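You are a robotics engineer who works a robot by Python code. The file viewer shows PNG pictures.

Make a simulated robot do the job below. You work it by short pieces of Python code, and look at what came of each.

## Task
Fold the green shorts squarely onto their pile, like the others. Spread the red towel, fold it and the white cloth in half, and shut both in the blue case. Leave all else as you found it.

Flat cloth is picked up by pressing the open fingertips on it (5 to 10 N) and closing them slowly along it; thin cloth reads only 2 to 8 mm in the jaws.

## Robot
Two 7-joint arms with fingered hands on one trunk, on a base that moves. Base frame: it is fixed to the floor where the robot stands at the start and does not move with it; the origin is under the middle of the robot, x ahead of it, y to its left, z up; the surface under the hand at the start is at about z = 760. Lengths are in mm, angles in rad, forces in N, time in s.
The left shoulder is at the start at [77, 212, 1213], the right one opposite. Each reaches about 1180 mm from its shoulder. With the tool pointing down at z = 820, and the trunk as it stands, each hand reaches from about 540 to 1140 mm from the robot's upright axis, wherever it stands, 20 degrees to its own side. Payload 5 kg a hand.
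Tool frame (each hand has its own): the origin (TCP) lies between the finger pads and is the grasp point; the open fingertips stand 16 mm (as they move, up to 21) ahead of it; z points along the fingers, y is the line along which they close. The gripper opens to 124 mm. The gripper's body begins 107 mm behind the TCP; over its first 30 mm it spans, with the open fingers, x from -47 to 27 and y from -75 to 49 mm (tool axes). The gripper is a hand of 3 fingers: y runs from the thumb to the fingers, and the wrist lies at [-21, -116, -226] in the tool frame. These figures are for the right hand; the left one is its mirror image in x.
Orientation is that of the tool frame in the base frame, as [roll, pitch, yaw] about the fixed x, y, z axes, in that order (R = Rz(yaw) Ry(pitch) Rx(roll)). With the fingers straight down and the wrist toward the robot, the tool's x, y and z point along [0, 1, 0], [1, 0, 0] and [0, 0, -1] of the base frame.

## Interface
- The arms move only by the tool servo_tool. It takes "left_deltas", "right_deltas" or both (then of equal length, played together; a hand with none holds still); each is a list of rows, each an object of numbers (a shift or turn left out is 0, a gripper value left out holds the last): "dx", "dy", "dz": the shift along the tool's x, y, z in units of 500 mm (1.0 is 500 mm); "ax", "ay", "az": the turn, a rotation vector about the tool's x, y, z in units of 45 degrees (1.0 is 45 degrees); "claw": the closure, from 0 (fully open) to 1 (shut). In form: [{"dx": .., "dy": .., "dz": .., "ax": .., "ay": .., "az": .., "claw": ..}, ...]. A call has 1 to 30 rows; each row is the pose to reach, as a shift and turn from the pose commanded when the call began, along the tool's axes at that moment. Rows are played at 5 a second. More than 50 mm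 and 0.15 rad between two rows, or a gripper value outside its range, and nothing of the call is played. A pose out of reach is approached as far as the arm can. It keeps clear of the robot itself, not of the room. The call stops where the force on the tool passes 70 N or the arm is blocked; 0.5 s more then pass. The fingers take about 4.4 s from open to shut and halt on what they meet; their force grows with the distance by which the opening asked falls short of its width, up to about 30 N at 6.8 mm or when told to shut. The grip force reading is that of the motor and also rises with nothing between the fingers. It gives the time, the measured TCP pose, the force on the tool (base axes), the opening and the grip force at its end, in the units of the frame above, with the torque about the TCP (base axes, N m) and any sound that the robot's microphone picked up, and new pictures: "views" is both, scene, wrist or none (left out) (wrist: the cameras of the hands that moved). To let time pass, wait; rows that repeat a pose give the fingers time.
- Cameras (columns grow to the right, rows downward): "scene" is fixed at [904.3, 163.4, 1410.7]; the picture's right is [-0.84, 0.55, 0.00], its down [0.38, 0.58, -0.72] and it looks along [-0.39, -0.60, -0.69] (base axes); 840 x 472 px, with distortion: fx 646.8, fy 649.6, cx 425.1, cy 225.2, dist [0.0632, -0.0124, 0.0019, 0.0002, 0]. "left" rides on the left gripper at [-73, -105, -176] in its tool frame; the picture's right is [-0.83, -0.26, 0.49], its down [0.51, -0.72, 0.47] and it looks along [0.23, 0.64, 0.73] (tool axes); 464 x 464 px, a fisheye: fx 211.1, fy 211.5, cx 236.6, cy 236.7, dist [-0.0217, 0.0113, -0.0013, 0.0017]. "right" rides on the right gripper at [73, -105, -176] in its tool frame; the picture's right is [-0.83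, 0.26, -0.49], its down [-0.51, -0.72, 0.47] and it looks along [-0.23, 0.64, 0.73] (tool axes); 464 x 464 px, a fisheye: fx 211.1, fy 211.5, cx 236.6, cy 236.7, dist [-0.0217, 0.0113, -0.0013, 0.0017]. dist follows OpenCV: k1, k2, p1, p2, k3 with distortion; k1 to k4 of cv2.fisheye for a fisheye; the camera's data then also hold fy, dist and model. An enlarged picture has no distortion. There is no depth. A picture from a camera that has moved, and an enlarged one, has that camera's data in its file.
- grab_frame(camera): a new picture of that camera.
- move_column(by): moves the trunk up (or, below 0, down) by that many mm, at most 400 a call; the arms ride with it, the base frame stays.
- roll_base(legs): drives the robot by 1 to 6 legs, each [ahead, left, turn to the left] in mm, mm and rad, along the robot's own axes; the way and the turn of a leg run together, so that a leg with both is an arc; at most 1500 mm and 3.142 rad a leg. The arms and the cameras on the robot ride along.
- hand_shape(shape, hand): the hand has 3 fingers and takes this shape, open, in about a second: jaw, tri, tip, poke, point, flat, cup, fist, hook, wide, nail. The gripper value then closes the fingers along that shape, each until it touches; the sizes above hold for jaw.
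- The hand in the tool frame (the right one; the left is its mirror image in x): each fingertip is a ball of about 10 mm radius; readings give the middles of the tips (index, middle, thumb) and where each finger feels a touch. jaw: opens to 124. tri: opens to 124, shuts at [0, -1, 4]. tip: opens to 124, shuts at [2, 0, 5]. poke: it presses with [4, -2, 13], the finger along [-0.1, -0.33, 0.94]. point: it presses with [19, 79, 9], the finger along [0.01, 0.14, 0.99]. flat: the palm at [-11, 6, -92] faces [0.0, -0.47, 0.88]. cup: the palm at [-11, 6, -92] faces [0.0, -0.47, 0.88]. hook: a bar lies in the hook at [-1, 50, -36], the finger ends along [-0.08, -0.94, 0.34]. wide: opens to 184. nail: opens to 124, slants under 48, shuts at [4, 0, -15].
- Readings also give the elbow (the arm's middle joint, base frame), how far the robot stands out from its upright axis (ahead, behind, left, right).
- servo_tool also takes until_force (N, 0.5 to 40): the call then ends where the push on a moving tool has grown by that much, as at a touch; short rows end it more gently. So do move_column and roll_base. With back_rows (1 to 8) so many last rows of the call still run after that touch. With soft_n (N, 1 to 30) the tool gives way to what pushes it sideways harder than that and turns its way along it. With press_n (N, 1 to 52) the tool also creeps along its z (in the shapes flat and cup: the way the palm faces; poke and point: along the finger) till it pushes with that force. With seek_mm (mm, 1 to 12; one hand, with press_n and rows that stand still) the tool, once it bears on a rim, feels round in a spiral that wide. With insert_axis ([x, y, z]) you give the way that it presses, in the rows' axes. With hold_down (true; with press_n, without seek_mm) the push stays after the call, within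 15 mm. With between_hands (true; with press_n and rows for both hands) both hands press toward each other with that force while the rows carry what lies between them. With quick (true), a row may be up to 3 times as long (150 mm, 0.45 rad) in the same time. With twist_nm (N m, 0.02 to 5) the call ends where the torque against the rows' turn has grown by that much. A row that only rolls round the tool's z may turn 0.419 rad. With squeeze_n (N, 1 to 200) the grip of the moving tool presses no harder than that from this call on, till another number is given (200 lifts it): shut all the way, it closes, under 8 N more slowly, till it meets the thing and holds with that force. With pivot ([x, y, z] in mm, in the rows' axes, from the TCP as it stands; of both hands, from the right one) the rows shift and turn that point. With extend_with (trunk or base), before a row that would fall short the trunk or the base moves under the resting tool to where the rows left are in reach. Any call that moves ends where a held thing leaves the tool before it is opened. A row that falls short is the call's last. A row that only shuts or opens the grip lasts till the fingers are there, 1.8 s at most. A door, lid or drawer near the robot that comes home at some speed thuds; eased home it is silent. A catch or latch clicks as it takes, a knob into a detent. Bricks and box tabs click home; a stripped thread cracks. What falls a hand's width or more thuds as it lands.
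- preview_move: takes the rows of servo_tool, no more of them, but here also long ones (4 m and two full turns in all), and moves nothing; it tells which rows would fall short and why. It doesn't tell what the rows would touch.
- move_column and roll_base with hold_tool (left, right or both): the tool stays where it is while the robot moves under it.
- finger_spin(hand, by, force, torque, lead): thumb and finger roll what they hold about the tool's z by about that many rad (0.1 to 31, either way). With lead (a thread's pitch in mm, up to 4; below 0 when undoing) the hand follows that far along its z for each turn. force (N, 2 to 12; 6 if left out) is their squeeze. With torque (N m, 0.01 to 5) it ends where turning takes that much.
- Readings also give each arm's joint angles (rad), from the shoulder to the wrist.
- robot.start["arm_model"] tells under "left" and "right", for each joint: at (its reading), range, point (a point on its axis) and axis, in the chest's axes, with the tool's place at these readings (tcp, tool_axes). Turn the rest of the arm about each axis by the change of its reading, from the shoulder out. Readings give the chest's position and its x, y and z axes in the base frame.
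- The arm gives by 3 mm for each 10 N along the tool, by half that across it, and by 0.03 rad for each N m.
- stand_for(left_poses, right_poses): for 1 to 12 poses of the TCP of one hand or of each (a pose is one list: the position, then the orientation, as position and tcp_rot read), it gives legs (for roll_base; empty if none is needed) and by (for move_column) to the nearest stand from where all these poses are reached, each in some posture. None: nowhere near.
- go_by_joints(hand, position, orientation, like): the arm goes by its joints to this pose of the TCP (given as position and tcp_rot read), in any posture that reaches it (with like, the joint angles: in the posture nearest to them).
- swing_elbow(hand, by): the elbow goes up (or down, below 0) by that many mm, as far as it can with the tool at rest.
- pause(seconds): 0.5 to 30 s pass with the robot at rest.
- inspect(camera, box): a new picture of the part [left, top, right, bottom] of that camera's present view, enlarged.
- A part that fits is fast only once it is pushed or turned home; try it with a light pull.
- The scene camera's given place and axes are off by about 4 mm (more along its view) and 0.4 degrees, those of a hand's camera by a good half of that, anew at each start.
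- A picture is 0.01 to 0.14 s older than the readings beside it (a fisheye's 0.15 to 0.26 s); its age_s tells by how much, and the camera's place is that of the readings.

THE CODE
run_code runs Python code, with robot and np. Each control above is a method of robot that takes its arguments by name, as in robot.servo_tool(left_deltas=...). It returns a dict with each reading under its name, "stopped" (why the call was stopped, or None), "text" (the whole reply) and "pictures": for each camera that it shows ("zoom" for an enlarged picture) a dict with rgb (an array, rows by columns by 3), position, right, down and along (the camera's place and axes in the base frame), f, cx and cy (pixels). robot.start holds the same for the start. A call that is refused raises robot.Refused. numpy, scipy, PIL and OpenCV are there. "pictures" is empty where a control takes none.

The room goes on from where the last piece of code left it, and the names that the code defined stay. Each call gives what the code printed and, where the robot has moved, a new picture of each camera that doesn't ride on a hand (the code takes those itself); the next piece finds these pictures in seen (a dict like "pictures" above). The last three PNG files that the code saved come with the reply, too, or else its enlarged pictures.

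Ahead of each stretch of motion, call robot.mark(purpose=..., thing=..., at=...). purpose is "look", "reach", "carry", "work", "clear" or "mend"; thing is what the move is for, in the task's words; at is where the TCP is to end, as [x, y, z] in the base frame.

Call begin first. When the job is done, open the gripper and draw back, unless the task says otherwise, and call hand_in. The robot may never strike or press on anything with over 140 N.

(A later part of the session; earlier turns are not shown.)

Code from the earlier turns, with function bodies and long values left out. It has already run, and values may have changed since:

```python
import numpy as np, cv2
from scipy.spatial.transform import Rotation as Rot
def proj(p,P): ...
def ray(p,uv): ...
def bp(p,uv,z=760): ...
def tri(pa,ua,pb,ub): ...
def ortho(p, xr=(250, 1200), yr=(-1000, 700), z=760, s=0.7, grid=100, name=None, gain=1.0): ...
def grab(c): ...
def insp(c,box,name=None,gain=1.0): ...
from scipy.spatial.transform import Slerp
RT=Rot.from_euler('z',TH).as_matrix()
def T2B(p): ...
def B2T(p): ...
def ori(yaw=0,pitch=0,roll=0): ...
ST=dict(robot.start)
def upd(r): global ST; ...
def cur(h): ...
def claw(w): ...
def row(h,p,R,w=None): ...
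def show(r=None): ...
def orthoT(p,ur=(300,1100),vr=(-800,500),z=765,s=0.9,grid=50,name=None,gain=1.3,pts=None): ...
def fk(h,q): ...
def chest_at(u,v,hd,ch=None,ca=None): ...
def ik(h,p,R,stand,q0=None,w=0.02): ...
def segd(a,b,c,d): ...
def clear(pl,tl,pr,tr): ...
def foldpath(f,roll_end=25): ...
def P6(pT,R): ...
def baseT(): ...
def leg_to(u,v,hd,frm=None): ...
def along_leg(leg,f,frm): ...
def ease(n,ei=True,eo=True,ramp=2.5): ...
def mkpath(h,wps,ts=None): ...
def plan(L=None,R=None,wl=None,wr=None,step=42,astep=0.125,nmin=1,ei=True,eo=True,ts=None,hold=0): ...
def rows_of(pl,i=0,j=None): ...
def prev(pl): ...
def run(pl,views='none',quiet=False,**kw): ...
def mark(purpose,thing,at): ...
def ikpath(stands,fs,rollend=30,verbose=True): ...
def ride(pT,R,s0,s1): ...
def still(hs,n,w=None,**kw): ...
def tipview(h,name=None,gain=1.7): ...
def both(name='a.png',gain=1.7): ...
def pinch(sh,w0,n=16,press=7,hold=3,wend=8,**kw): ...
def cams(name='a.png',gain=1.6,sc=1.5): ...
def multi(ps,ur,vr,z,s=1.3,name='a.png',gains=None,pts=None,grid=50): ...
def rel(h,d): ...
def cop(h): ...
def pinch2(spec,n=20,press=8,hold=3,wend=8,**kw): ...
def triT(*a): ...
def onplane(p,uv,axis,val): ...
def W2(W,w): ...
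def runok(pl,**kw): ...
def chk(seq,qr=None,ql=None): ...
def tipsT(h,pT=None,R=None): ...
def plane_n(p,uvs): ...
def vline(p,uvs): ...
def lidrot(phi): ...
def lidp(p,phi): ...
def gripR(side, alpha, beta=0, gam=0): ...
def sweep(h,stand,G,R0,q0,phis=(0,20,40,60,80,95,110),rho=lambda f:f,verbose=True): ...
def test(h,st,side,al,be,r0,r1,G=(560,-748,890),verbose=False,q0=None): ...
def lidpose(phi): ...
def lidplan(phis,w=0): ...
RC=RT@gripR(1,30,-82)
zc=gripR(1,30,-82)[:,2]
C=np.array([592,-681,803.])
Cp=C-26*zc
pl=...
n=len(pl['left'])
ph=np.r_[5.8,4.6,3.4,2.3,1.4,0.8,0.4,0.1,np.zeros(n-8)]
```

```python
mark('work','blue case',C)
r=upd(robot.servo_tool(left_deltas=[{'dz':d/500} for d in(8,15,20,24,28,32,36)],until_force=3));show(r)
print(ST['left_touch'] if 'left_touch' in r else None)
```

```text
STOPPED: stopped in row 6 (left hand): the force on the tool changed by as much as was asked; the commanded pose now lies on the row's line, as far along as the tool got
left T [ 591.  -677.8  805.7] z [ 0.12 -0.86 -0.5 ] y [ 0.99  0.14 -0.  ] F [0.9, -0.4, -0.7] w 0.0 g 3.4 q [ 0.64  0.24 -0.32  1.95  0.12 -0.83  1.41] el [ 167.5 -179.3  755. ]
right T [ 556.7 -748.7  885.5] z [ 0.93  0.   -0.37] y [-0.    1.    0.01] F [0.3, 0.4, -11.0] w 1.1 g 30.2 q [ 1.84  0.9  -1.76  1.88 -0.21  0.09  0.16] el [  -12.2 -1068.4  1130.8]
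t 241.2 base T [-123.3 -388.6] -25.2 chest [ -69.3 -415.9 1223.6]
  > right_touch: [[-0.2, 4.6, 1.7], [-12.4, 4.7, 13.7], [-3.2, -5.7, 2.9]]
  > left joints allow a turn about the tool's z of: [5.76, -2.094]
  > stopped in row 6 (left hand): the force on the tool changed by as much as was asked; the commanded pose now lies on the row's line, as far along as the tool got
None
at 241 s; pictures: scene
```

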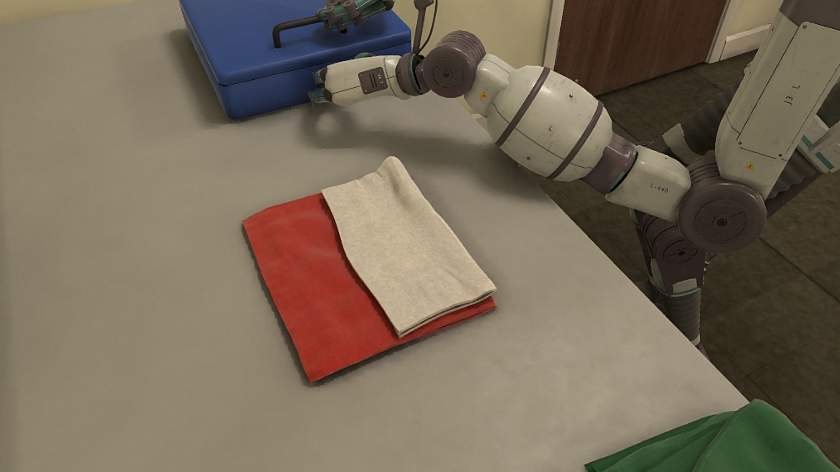

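```python
FL0=np.array([0.9,-0.4,-0.3])
r=upd(robot.servo_tool(left_deltas=[{'dz':0.0}]*5,press_n=18,hold_down=True));show(r)
z1=insp('left',[190,210,400,420],'z1.png',1.8);z2=insp('scene',[170,0,500,186],'z2.png',1.5)
```

```text
left T [ 594.2 -686.1  799.7] z [ 0.12 -0.86 -0.5 ] y [0.99 0.14 0.  ] F [2.8, 10.1, 3.0] w 0.0 g 3.1 q [ 0.65  0.22 -0.32  1.92  0.1  -0.82  1.41] el [ 165.6 -189.4  753.8]
right T [ 556.9 -752.7  884.3] z [ 0.93 -0.01 -0.38] y [0.01 1.   0.01] F [-1.6, -8.4, -13.7] w 2.1 g 30.4 q [ 1.84  0.91 -1.76  1.87 -0.2   0.09  0.16] el [  -13.3 -1068.2  1130.9]
t 242.8 base T [-123.3 -388.6] -25.2 chest [ -69.3 -415.8 1223.6]
  > left_mean force: [2.07, 7.84, 1.88]
  > left_still pressing with: 18
  > left_touch: [[-12.5, 7.6, 14.1], -, -]
  > right_mean force: [-0.48, -5.84, -13.13]
  > right_touch: [[0.5, 3.1, 2.1], [-10.1, 3.3, 10.3], [-3.7, -7.9, 3.4]]
  > left joints allow a turn about the tool's z of: [5.76, -1.745]
at 243 s; pictures: scene, z1.png, z2.png
```

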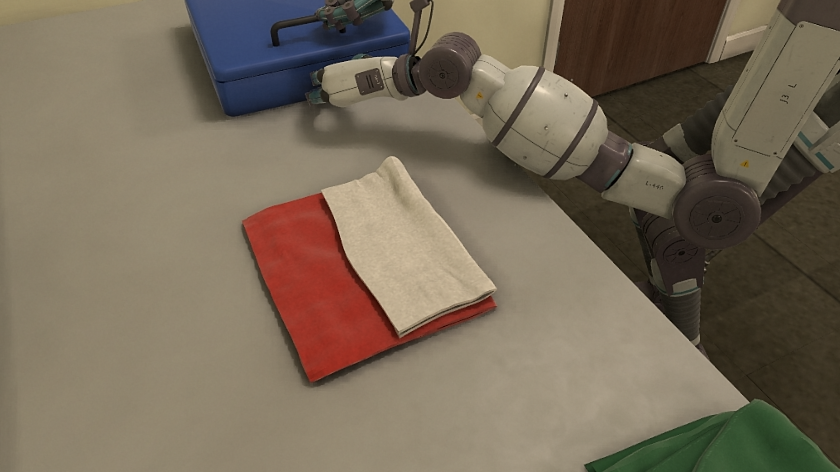

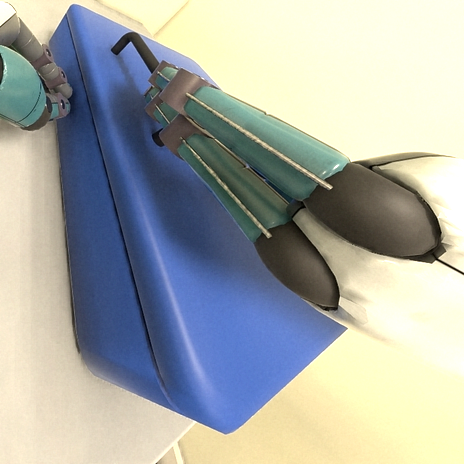

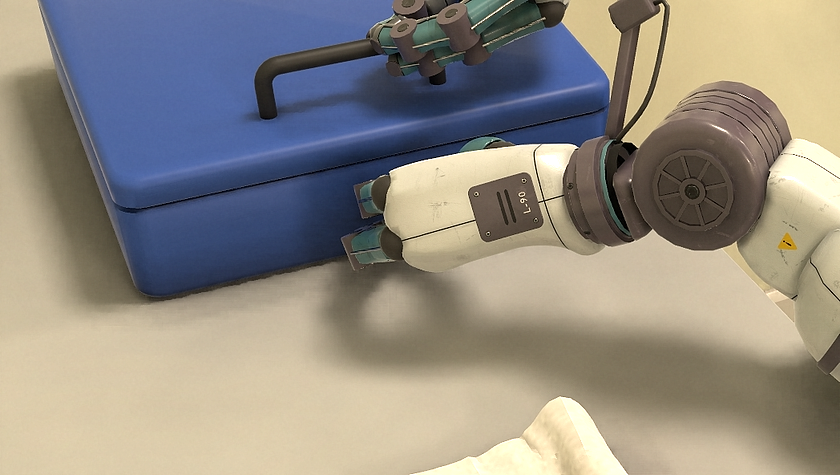

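```python
r=robot.grab_frame(camera='scene');print(r['text'][:600]);s=r['pictures']['scene']
z1=insp('left',[190,150,400,450],'z1.png',1.8);z2=insp('scene',[170,0,500,186],'z2.png',1.5)
orthoT(s,ur=(380,830),vr=(-1100,-620),z=855,s=1.8,name='o.png')
```

```text
taken
at 243 s; pictures: z1.png, z2.png, o.png
```

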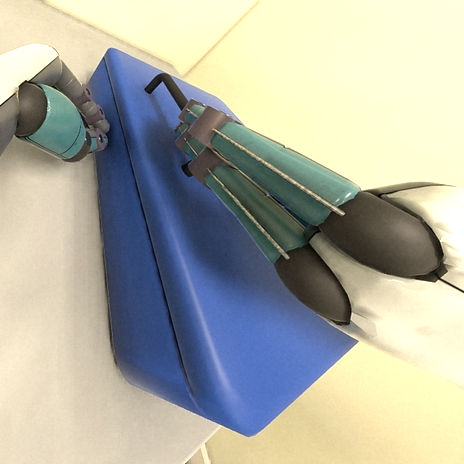

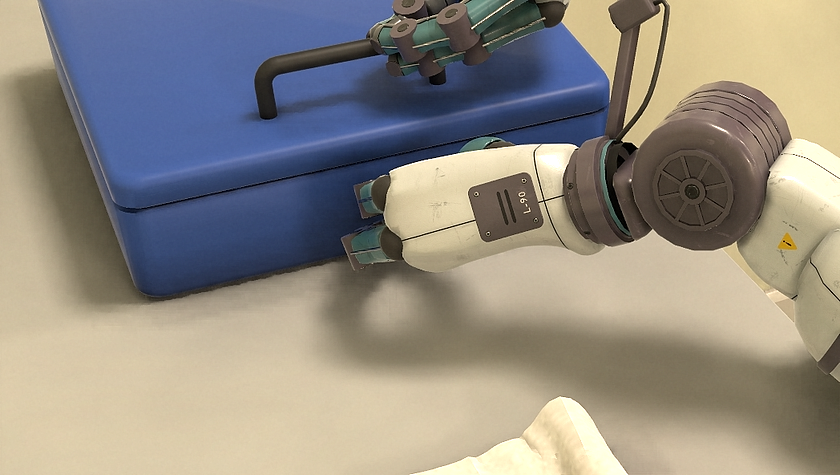

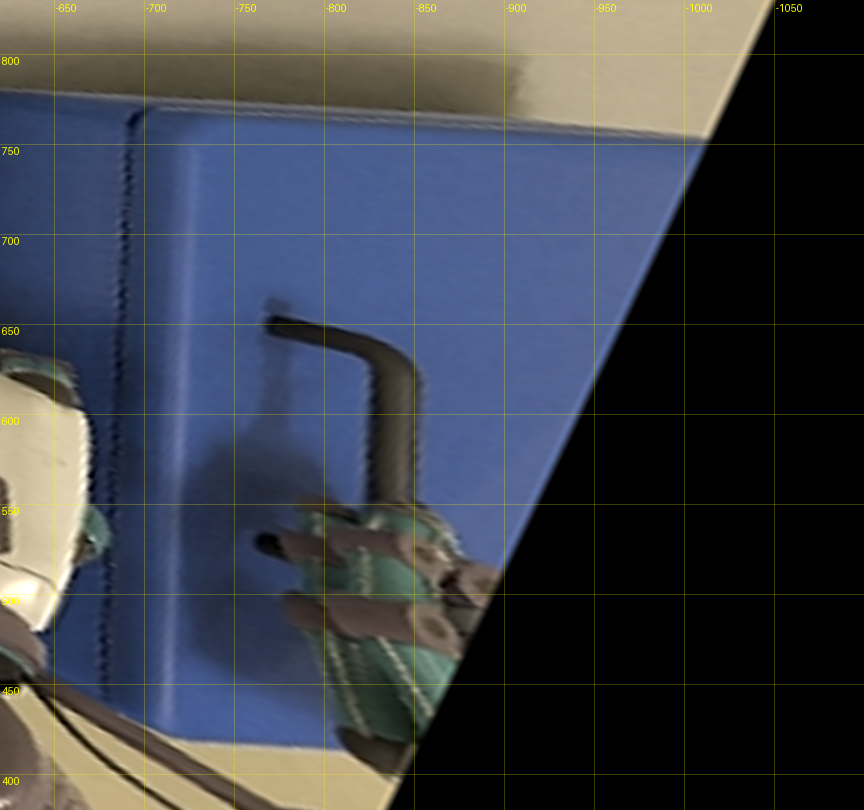

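```python
p0,R0=cur('right')
rows=[row('right',p0+np.array([0,0,d]),RT@lidrot(d/5.3*0.7)@RT.T@R0) for d in(2.5,5,7.5,10,12.5,15,18,21)]
r=upd(robot.servo_tool(right_deltas=rows,until_force=17));show(r)
z1=insp('left',[190,150,400,450],'z1.png',1.8);z2=insp('scene',[170,0,500,186],'z2.png',1.5)
```

```text
left T [ 596.5 -696.1  790.1] z [ 0.13 -0.85 -0.51] y [0.99 0.15 0.  ] F [6.5, 12.5, -0.7] w 0.0 g 29.8 q [ 0.65  0.2  -0.33  1.89  0.08 -0.81  1.41] el [ 164.7 -199.7  753.2]
right T [ 556.6 -753.   908.4] z [ 0.93  0.01 -0.37] y [0.01 1.   0.05] F [-4.5, -10.9, -7.2] w 1.5 g 30.5 q [ 1.85  0.92 -1.73  1.89 -0.18  0.11  0.18] el [  -19.8 -1071.2  1137.2]
t 244.8 base T [-123.3 -388.6] -25.2 chest [ -69.4 -416.  1223.7]
  > left_still pressing with: 18
  > right_touch: [-, [-10.1, -4.0, 1.5], [3.8, -7.7, -1.8]]
  > right joints allow a turn about the tool's z of: [2.443, -0.873]
at 245 s; pictures: scene, z1.png, z2.png
```

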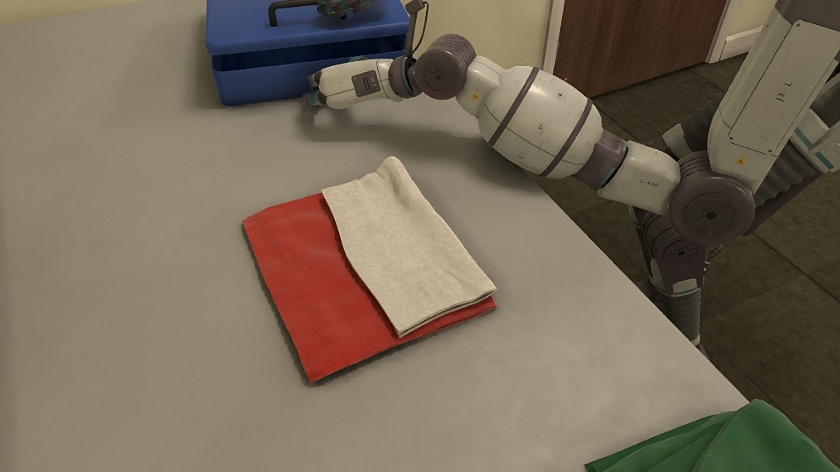

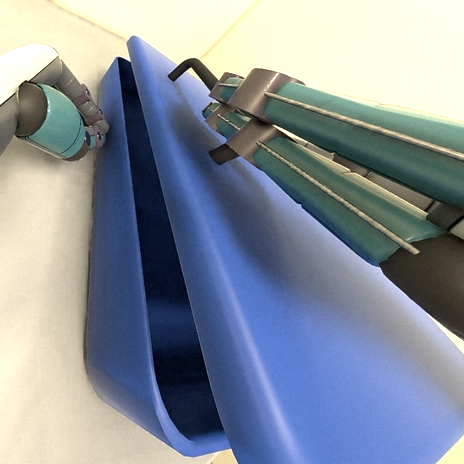

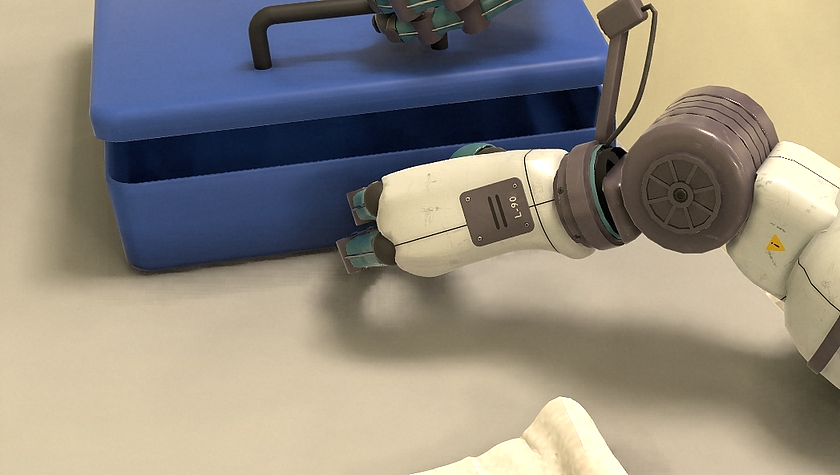

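```python
s=grab('scene');a,b=cams('a.png',1.7)
multi([s,a,b],(340,840),(-1100,-620),760,s=1.2,name='o.png',gains=[1.5,1.7,1.9])
print(onplane(z2,[[135,270],[230,262],[330,250]],2,761))
print(onplane(z2,[[130,183],[400,155],[595,128]],2,832))
print(onplane(z2,[[262,66],[439,46]],2,880))
print(ST['right_fingertips'],ST['right_moment'],ST['left_fingertips'])
z3=insp('right',[130,200,300,370],'z1.png',1.8)
```

```text
[[ 759.5 -775.6  761. ]
 [ 697.2 -755.6  761. ]
 [ 629.4 -738.7  761. ]]
[[ 749.8 -766.6  832. ]
 [ 575.7 -720.2  832. ]
 [ 440.6 -693.9  832. ]]
[[ 643.  -792.2  880. ]
 [ 524.8 -765.7  880. ]]
[[8.9, 0.7, 1.7], [-14.8, 0.8, 0.6], [8.2, -12.6, 2.7]] [0.02, -0.36, -0.23] [[-7.9, 6.0, 4.1], [14.6, 3.0, 4.7], [2.2, -4.2, 2.0]]
at 245 s; pictures: a.png, o.png, z1.png
```

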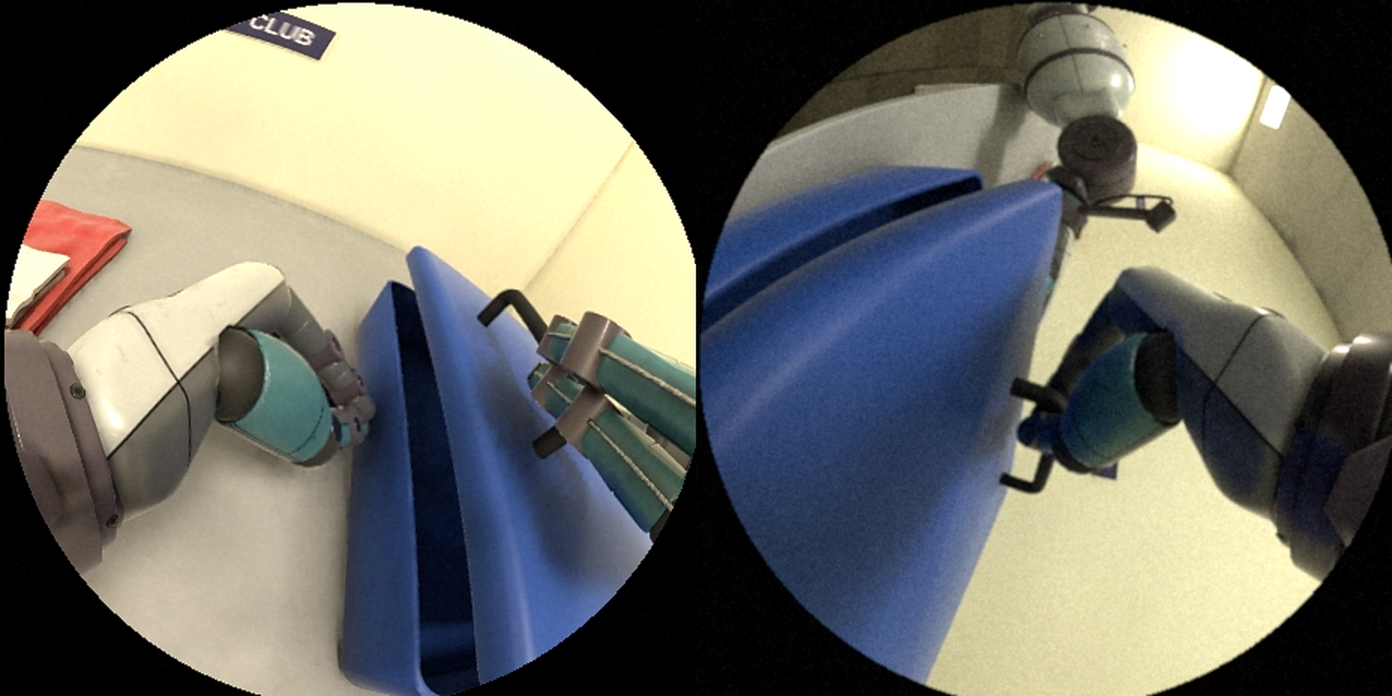

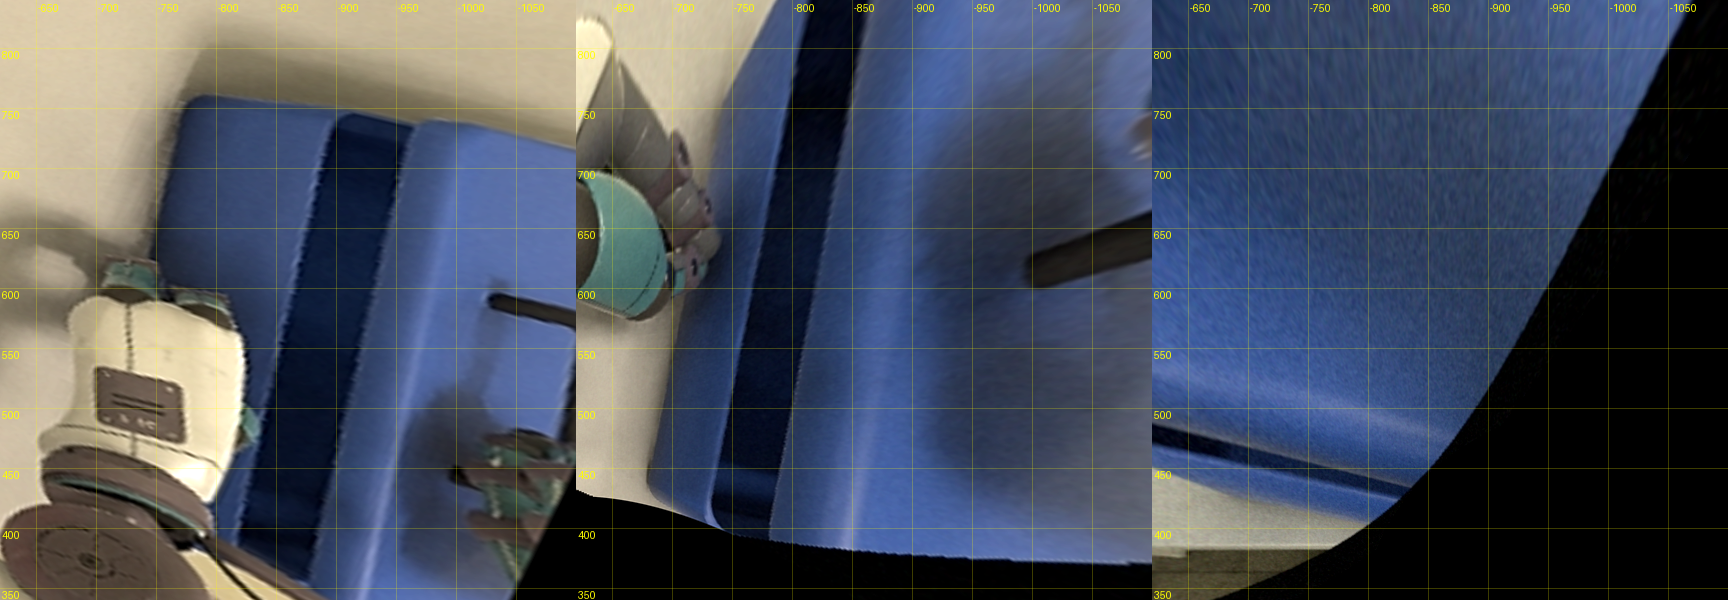

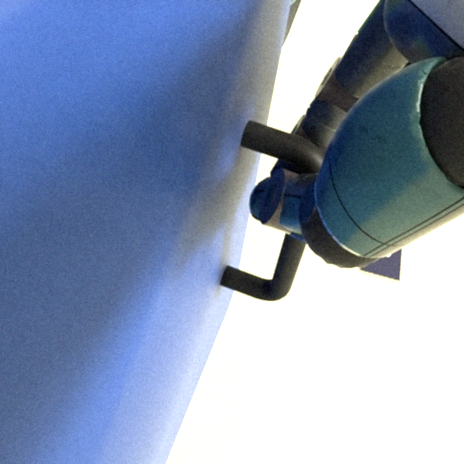

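```python
mark('mend','blue case',[462,-680,797])
pl=plan(L=[([588,-672,802],RC),([540,-655,803],RC),([478,-644,802],RC),([462,-651,799],RC)],wl=0,step=30)
r=runok(pl)
print(ST['right_fingertips'],ST['right_touch'],ST['right_moment'])
s=grab('scene');a,b=cams('a.png',1.7)
multi([s,a,b],(340,840),(-1100,-620),831,s=1.2,name='o.png',gains=[1.5,1.7,1.9])
z3=insp('right',[130,200,300,370],'z1.png',1.8)
```

```text
left T [ 459.5 -655.9  799.7] z [ 0.12 -0.86 -0.49] y [0.99 0.14 0.  ] F [2.3, 1.2, -0.2] w 0.0 g 28.6 q [ 0.39  0.22 -0.37  2.19 -0.06 -0.85  1.47] el [  55.5 -141.7  744.1]
right T [ 555.9 -747.9  909.1] z [ 0.93  0.01 -0.37] y [0.01 1.   0.06] F [-1.8, 0.4, -4.8] w 0.0 g 30.2 q [ 1.84  0.92 -1.73  1.89 -0.18  0.1   0.18] el [  -19.  -1069.8  1135. ]
t 246.9 base T [-123.3 -388.5] -25.2 chest [ -69.8 -415.2 1224.1]
  > left_touch: [[-13.8, 7.4, 12.8], -, -]
  > right_touch: [[19.2, -0.1, 4.7], [-12.3, -3.6, 2.7], [-0.7, -9.5, -3.3]]
  > left joints allow a turn about the tool's z of: [5.585, -1.571]
[[14.1, -1.8, 0.6], [-13.9, 3.3, 4.0], [4.4, -12.5, 4.0]] [[19.2, -0.1, 4.7], [-12.3, -3.6, 2.7], [-0.7, -9.5, -3.3]] [0.5, -0.44, -0.69]
at 247 s; pictures: scene, a.png, o.png, z1.png
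```

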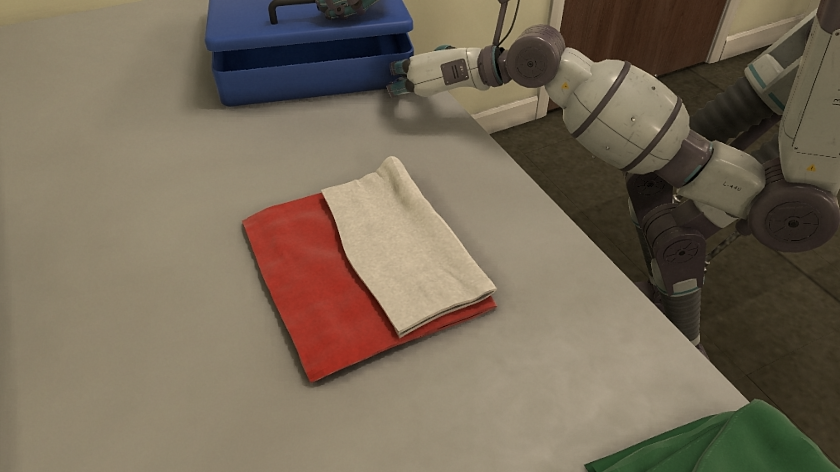

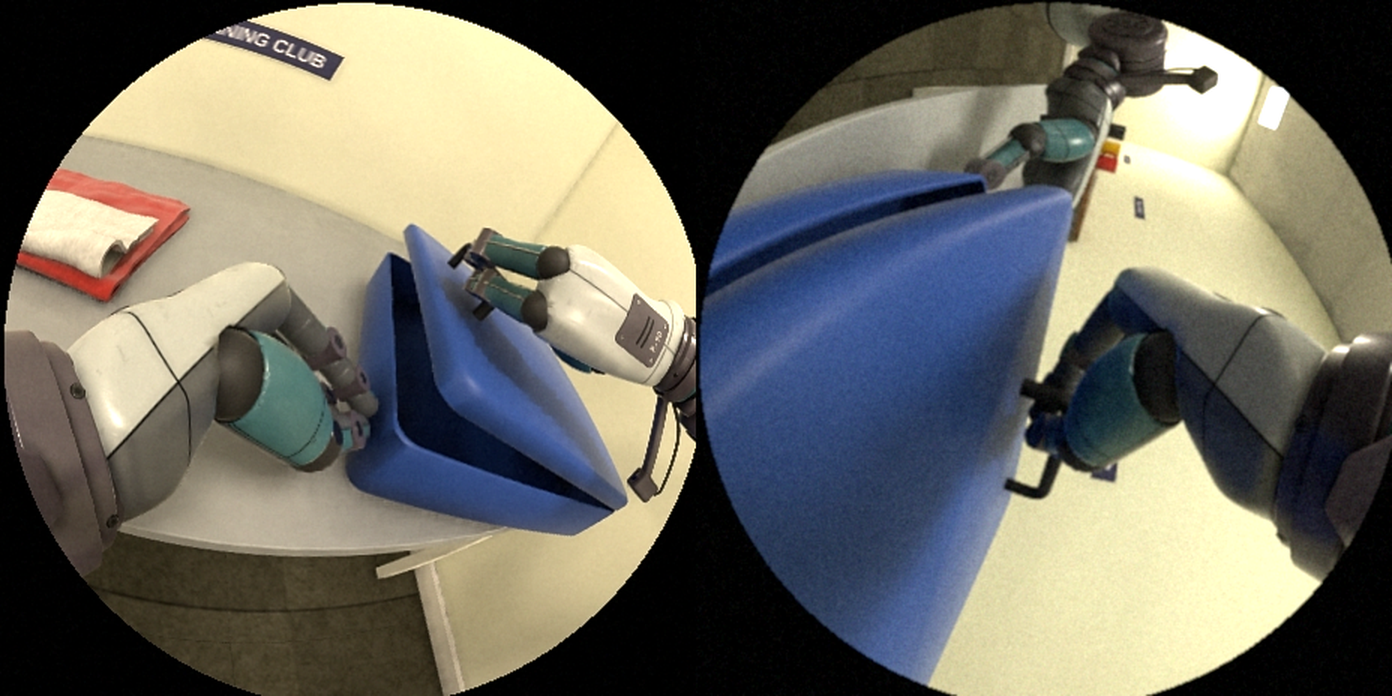

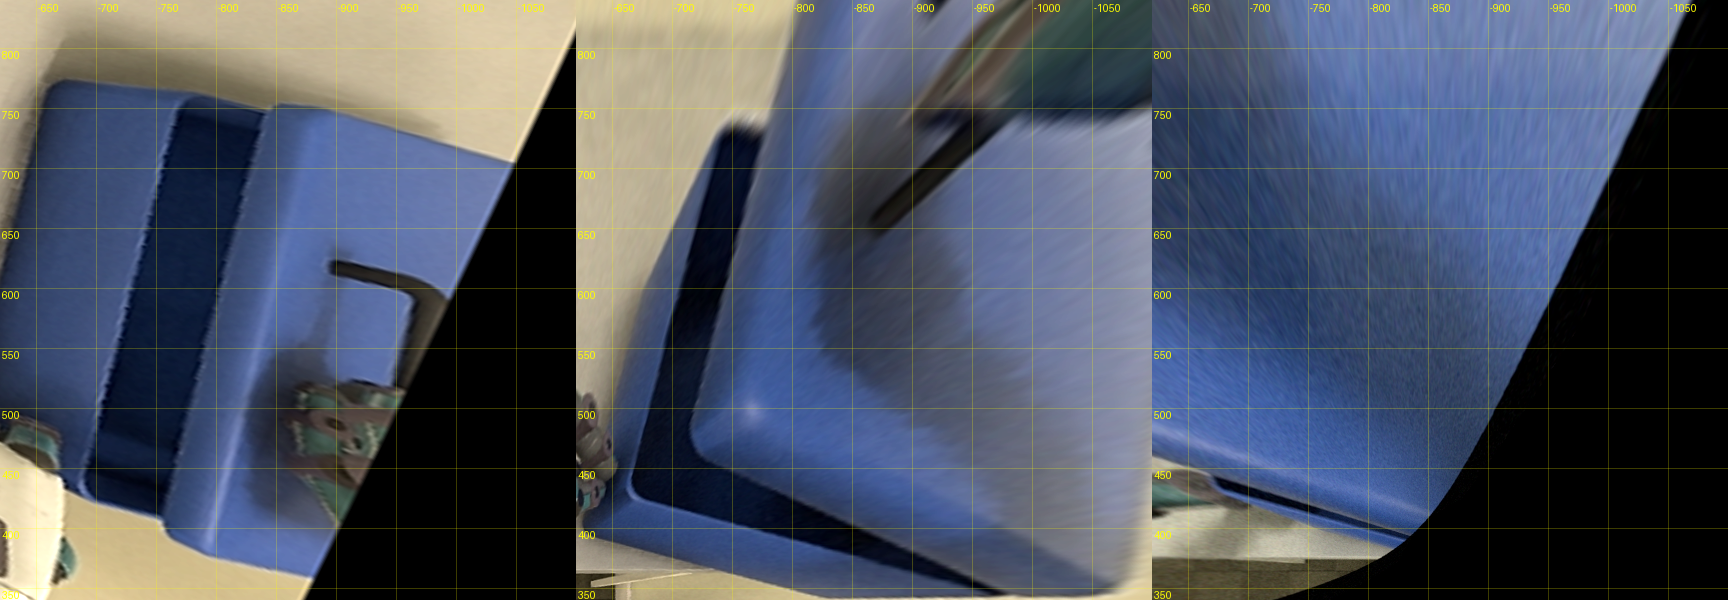

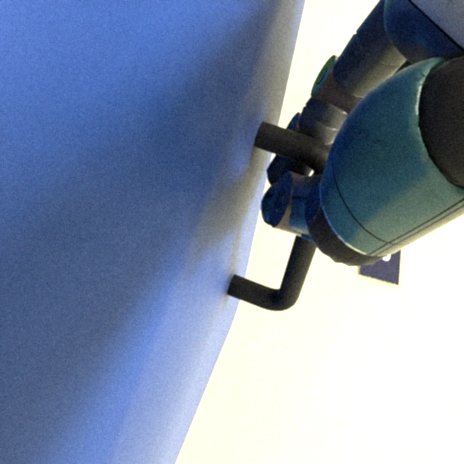

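```python
pl=plan(L=[(rel('left',[-11,-24,0]),cur('left')[1])],wl=0,step=4,nmin=7)
r=run(pl,until_force=16)
print(ST['right_fingertips'],ST['right_touch'],ST['right_moment'])
s=grab('scene');a,b=cams('a.png',1.7)
multi([s,a,b],(340,840),(-1100,-620),831,s=1.2,name='o.png',gains=[1.5,1.7,1.9])
z3=insp('right',[130,200,300,370],'z1.png',1.8)
```

```text
left T [ 450.2 -679.   799.2] z [ 0.12 -0.86 -0.49] y [0.99 0.14 0.  ] F [1.7, 8.8, -1.2] w 0.0 g 9.2 q [ 0.42  0.22 -0.44  2.17 -0.13 -0.86  1.54] el [  66.2 -148.5  742.9]
right T [ 555.7 -751.3  907.6] z [ 0.93  0.03 -0.37] y [-0.    1.    0.06] F [-2.5, -8.6, -7.9] w 0.0 g 29.9 q [ 1.84  0.92 -1.72  1.88 -0.18  0.13  0.18] el [  -20.  -1070.1  1135.1]
t 249.2 base T [-123.3 -388.6] -25.2 chest [ -69.8 -415.9 1224.5]
  > left_touch: [[-13.6, -5.2, 4.8], -, -]
  > right_touch: [-, [-16.3, -3.5, 1.2], [-4.2, -12.8, -26.3]]
  > left joints allow a turn about the tool's z of: [5.585, -1.571]
[[5.1, 0.3, 2.4], [-13.9, 3.3, 4.0], [-2.8, -9.8, 3.1]] [None, [-16.3, -3.5, 1.2], [-4.2, -12.8, -26.3]] [0.18, -0.35, 0.24]
at 249 s; pictures: scene, a.png, o.png, z1.png
```

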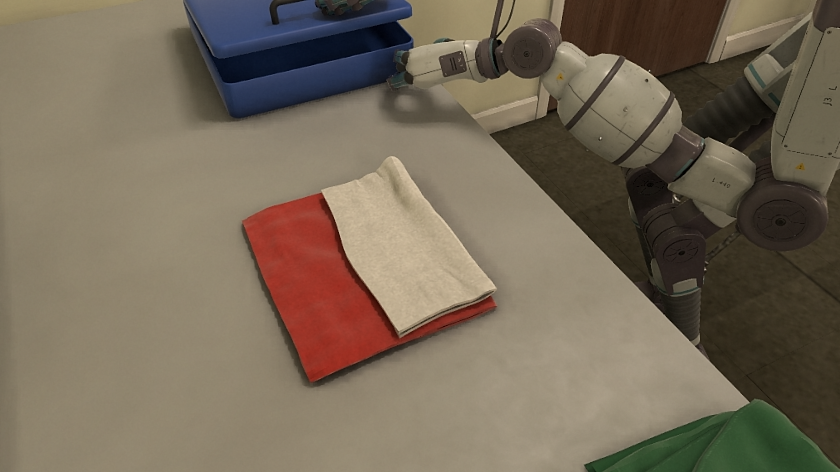

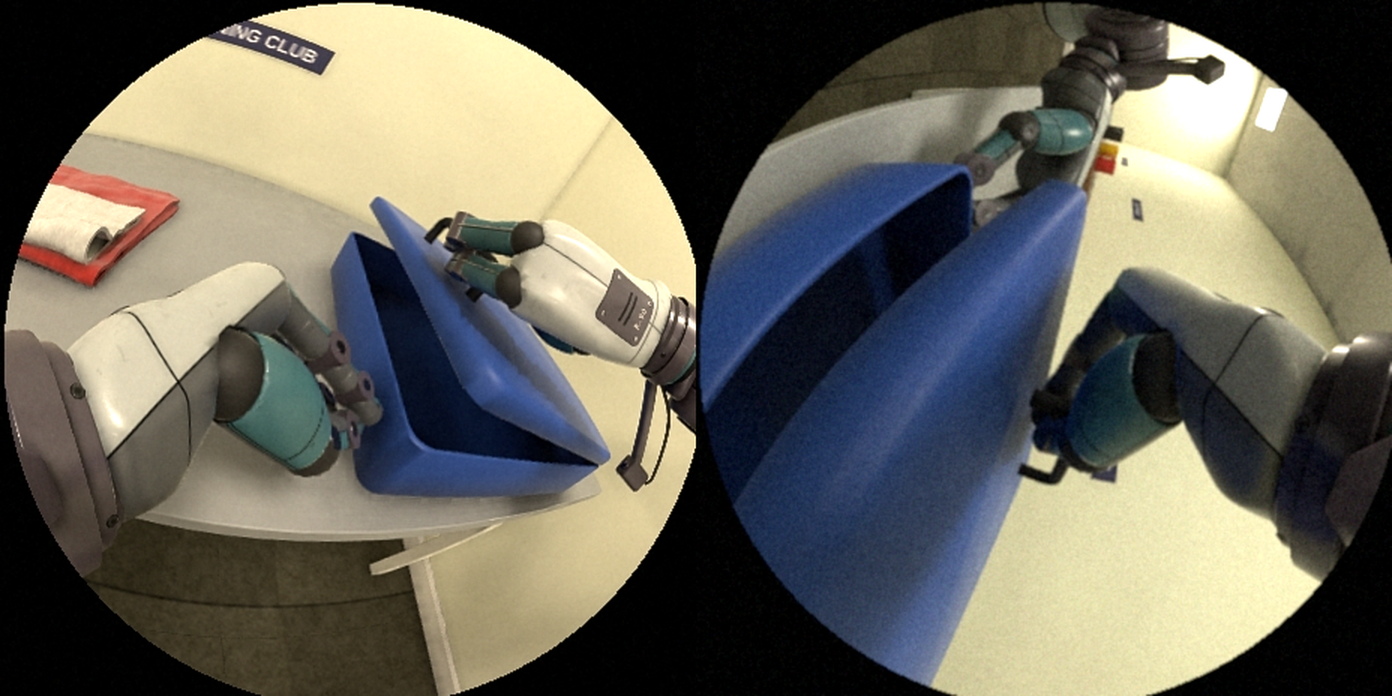

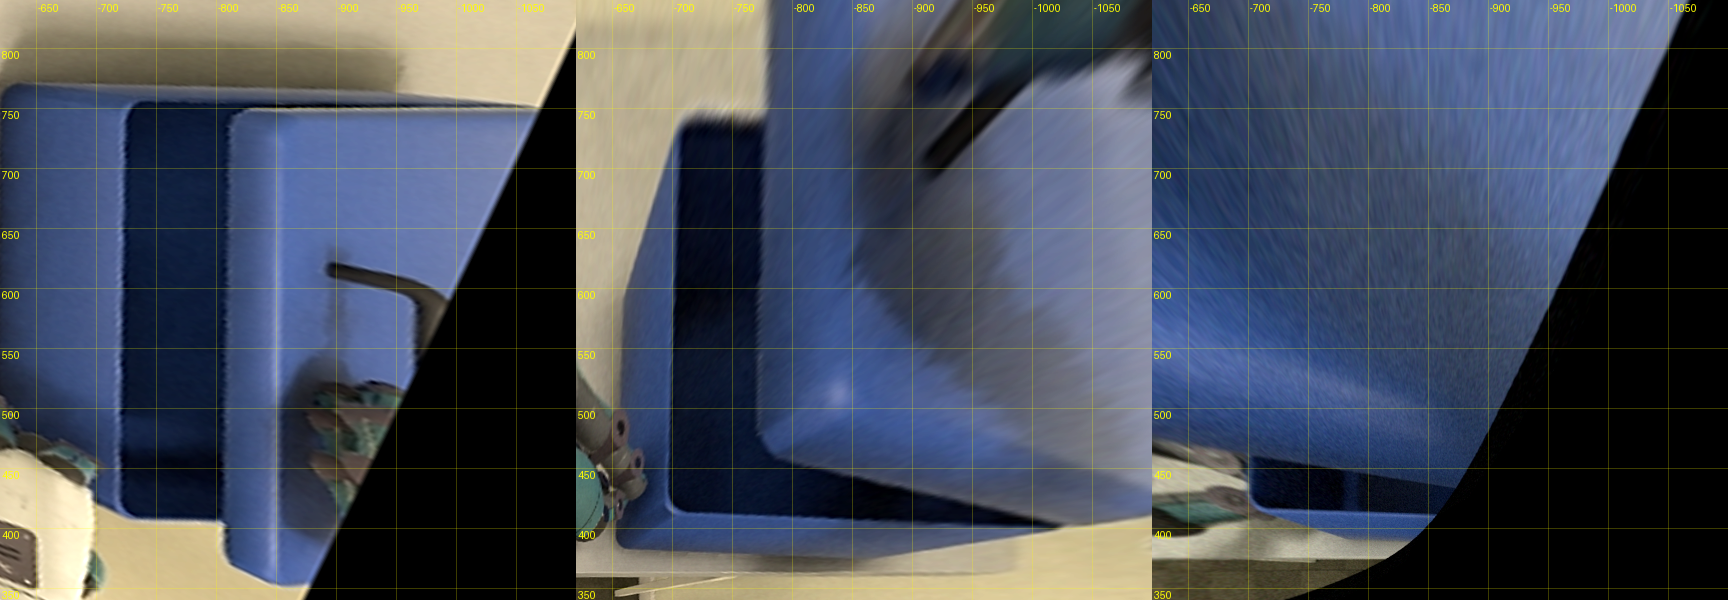

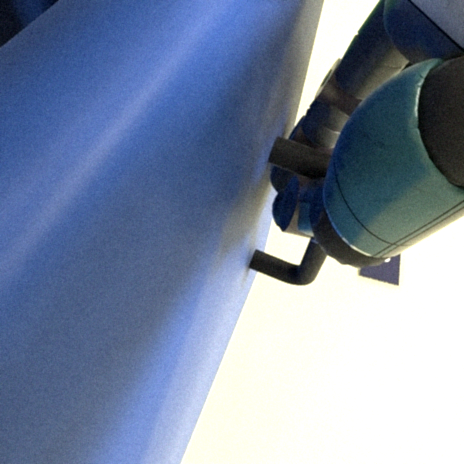

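```python
z1=insp('left',[330,250,430,350],'z1.png',1.8)
z2=insp('left',[230,220,350,340],'z2.png',1.8)
print(B2T(z1['position']))
```

```text
[ 330.6 -577.3  949.5]
at 249 s; pictures: z1.png, z2.png
```

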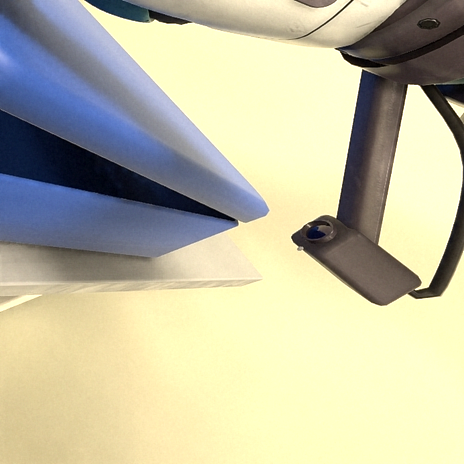

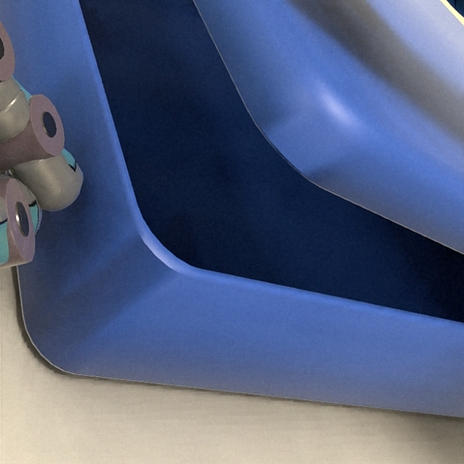

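```python
HV,HZ=-1050.,831.
G=B2T(cur('right')[0]).astype(float)+[0,3,1];RG=RT.T@cur('right')[1];PH0=7.7
def lidpose(phi,ex=0): return T2B(lidp(G,phi-PH0)),RT@lidrot(phi-PH0+ex)@RG
mark('work','blue case',lidp(G,95))
ph=PH0+np.r_[0,0.5,2,4.5,8,12,16.5,21,25.5,30,34,37,38.5]
n=len(ph)
pl={'right':[(*lidpose(f,min(3,(f-PH0)*.15)),0) for f in ph]}
f=mkpath('left',[(rel('left',[2,35,15]),None),([510,-540,880],Slerp([0,1],Rot.from_matrix([cur('left')[1],ori(0,5)]))(0.25).as_matrix())])
pl['left']=[(*f(s),30) for s in ease(n)]
r=runok(pl)
print(ST['right_fingertips'],ST['right_touch'],ST['right_moment'])
s=grab('scene');a,b=cams('a.png',1.7)
```

```text
left T [ 509.5 -542.3  879.8] z [ 0.1  -0.71 -0.7 ] y [0.99 0.11 0.04] F [0.7, -0.4, -0.5] w 28.3 g 0.0 q [ 0.55  0.52 -0.27  2.37  0.21 -1.24  1.43] el [182.3 -45.7 797. ]
right T [ 553.8 -858.5 1082. ] z [ 0.93  0.27 -0.26] y [-0.01  0.71  0.7 ] F [-1.5, 1.8, -2.1] w 0.0 g 29.8 q [ 1.62  1.03 -1.26  1.72  0.27  0.56  0.36] el [  -84.6 -1076.5  1104. ]
t 252.8 base T [-123.3 -388.6] -25.2 chest [ -70.  -415.2 1224.3]
  > right_touch: [-, [-16.7, -2.3, 1.6], [-4.8, -11.4, -26.9]]
  > left joints allow a turn about the tool's z of: [5.934, -0.873]
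  > right joints allow a turn about the tool's z of: [3.491, -3.665]
[[4.6, 2.5, 2.3], [-14.5, 4.0, 3.8], [-3.2, -9.9, 2.5]] [None, [-16.7, -2.3, 1.6], [-4.8, -11.4, -26.9]] [0.12, -0.46, -0.05]
at 253 s; pictures: scene, a.png
```

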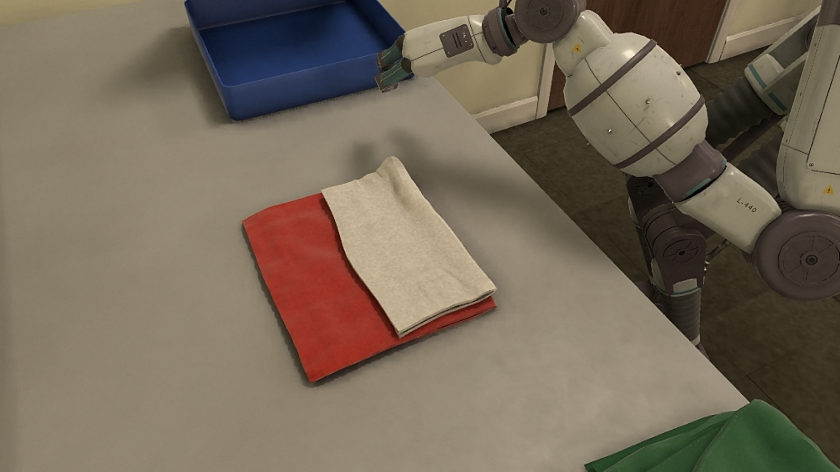

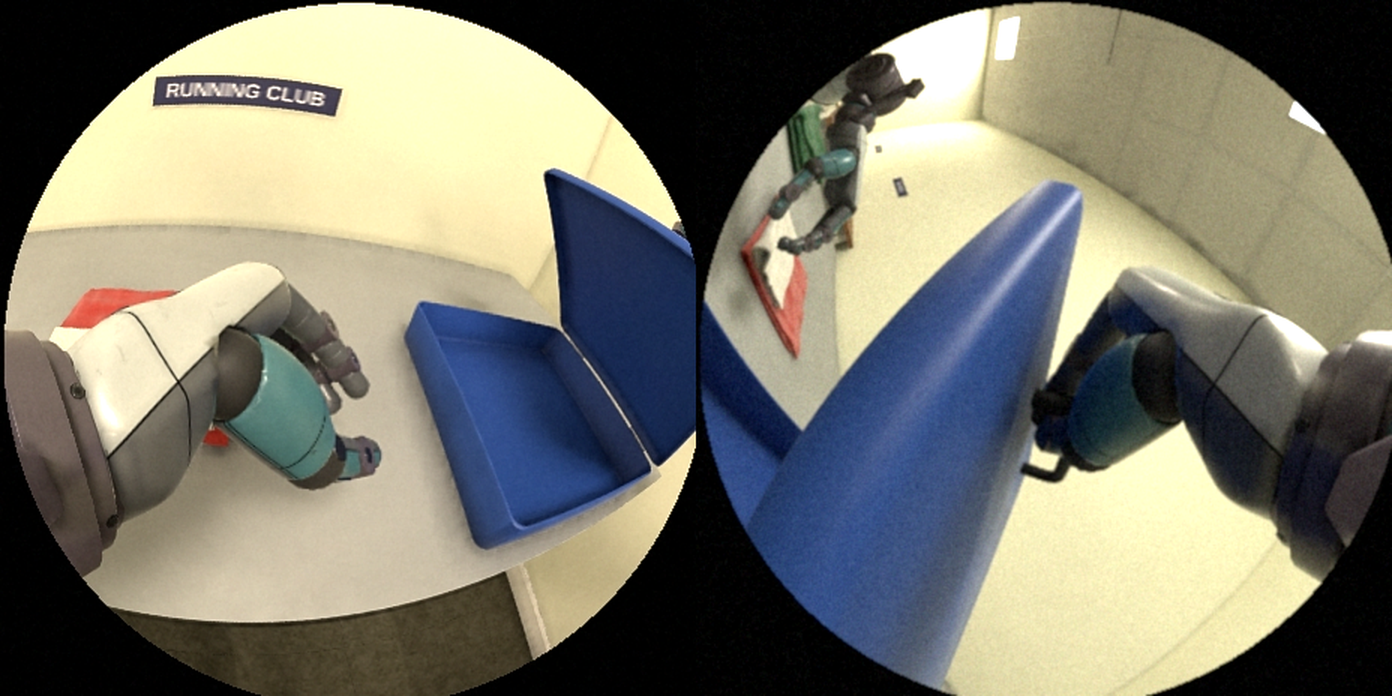

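```python
print(onplane(a,np.array([[547,172],[562,328]])/1.5,0,752),onplane(a,np.array([[657,462],[652,468]])/1.5,0,405))
ph=np.r_[47.5,50.5,54.5,59,63.5,68,72.5,77,81.5,85.5,88.5,90]
pl={'right':[(*lidpose(f,3),0) for f in ph]}
r=runok(pl)
print(ST['right_fingertips'],ST['right_touch'],ST['right_moment'])
s=grab('scene');a,b=cams('a.png',1.7)
```

```text
[[  752.   -814.8  1082.6]
 [  752.  -1057.6   826.8]] [[ 405.  -872.6  902.9]
 [ 405.  -940.8  866.1]]
left T [ 509.1 -542.3  880.1] z [ 0.1  -0.71 -0.7 ] y [0.99 0.11 0.04] F [0.7, -0.5, -0.7] w 28.3 g 0.1 q [ 0.55  0.52 -0.27  2.37  0.21 -1.24  1.43] el [182.3 -45.7 797. ]
right T [  554.9 -1087.2  1141.6] z [ 0.93  0.37 -0.  ] y [-0.01  0.03  1.  ] F [-2.8, 0.9, 1.5] w 0.0 g 30.3 q [ 1.55  0.97 -1.13  1.26  0.7   0.93  0.75] el [  -67.7 -1067.6  1079. ]
t 255.6 base T [-123.3 -388.6] -25.2 chest [ -70.6 -415.  1224.5]
  > right_touch: [-, [-18.2, -1.3, 4.2], [-6.9, -10.6, -26.6]]
  > right joints allow a turn about the tool's z of: [1.047, -4.363]
[[4.5, 0.7, 1.8], [-16.2, 4.7, 5.4], [-5.6, -9.2, 2.0]] [None, [-18.2, -1.3, 4.2], [-6.9, -10.6, -26.6]] [0.07, -0.33, -0.31]
at 256 s; pictures: scene, a.png
```

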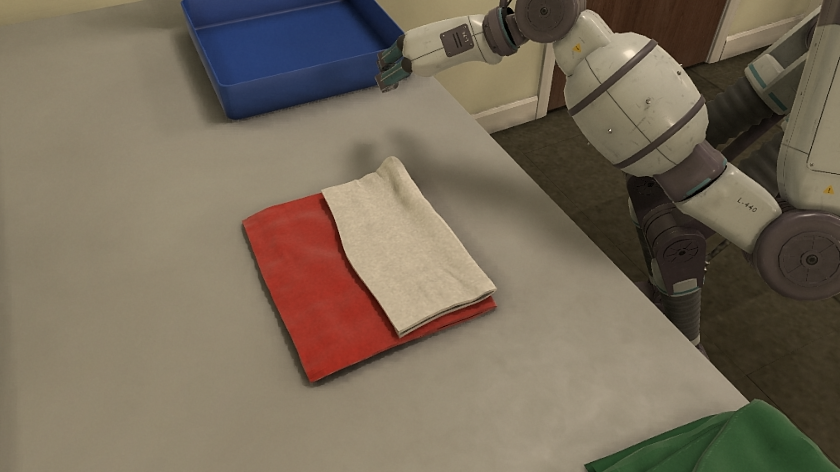

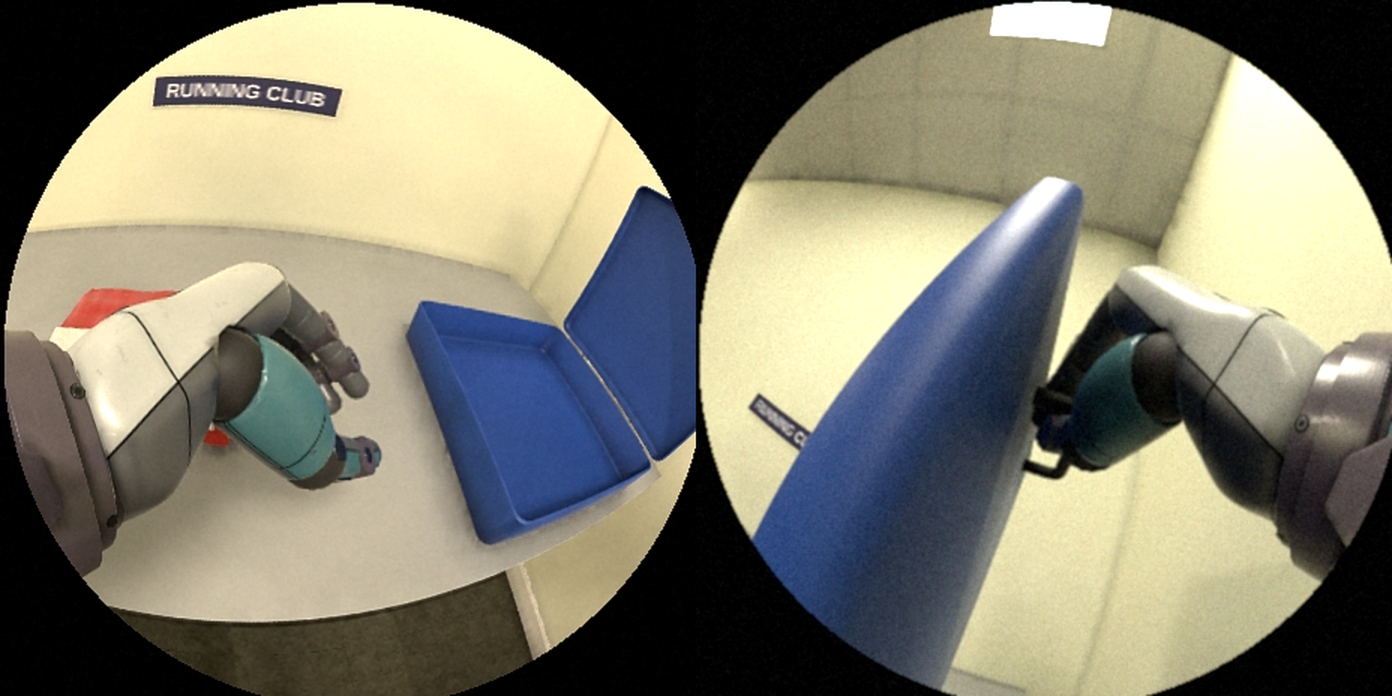

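```python
ph=np.arange(91.5,110.1,1.5)
pl={'right':[(*lidpose(f,3),0) for f in ph]}
r=runok(pl,until_force=3)
def phi_now():
    p=B2T(cur('right')[0]);return np.degrees(np.arctan2(p[2]-HZ,p[1]-HV)-np.arctan2(G[2]-HZ,G[1]-HV))+PH0
print(phi_now(),ST['right_fingertips'],ST['right_touch'],ST['right_moment'])
s=grab('scene');a,b=cams('a.png',1.7)
```

```text
STOPPED: stopped in row 2 (right hand): the force on the tool changed by as much as was asked; the commanded pose now lies on the row's line, as far along as the tool got
left T [ 509.5 -542.4  879.8] z [ 0.1  -0.71 -0.7 ] y [0.99 0.11 0.04] F [0.7, -0.4, -0.9] w 28.3 g 0.0 q [ 0.55  0.52 -0.27  2.37  0.21 -1.24  1.43] el [182.3 -45.7 797. ]
right T [  555.5 -1095.2  1140.9] z [0.93 0.37 0.01] y [-0.   -0.01  1.  ] F [-1.2, 0.0, -1.7] w 0.0 g 30.3 q [ 1.55  0.97 -1.13  1.24  0.71  0.94  0.78] el [  -64.5 -1067.2  1077. ]
t 256.8 base T [-123.2 -388.5] -25.2 chest [ -70.  -415.3 1224.4]
  > right_touch: [-, [-15.8, -0.9, 2.5], [-6.1, -10.5, -26.5]]
  > right joints allow a turn about the tool's z of: [1.047, -4.363]
  > stopped in row 2 (right hand): the force on the tool changed by as much as was asked; the commanded pose now lies on the row's line, as far along as the tool got
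91.57394073635596 [[4.5, 0.7, 1.8], [-13.8, 5.3, 4.6], [-5.6, -9.2, 2.0]] [None, [-15.8, -0.9, 2.5], [-6.1, -10.5, -26.5]] [0.11, -0.3, -0.28]
at 257 s; pictures: scene, a.png
```

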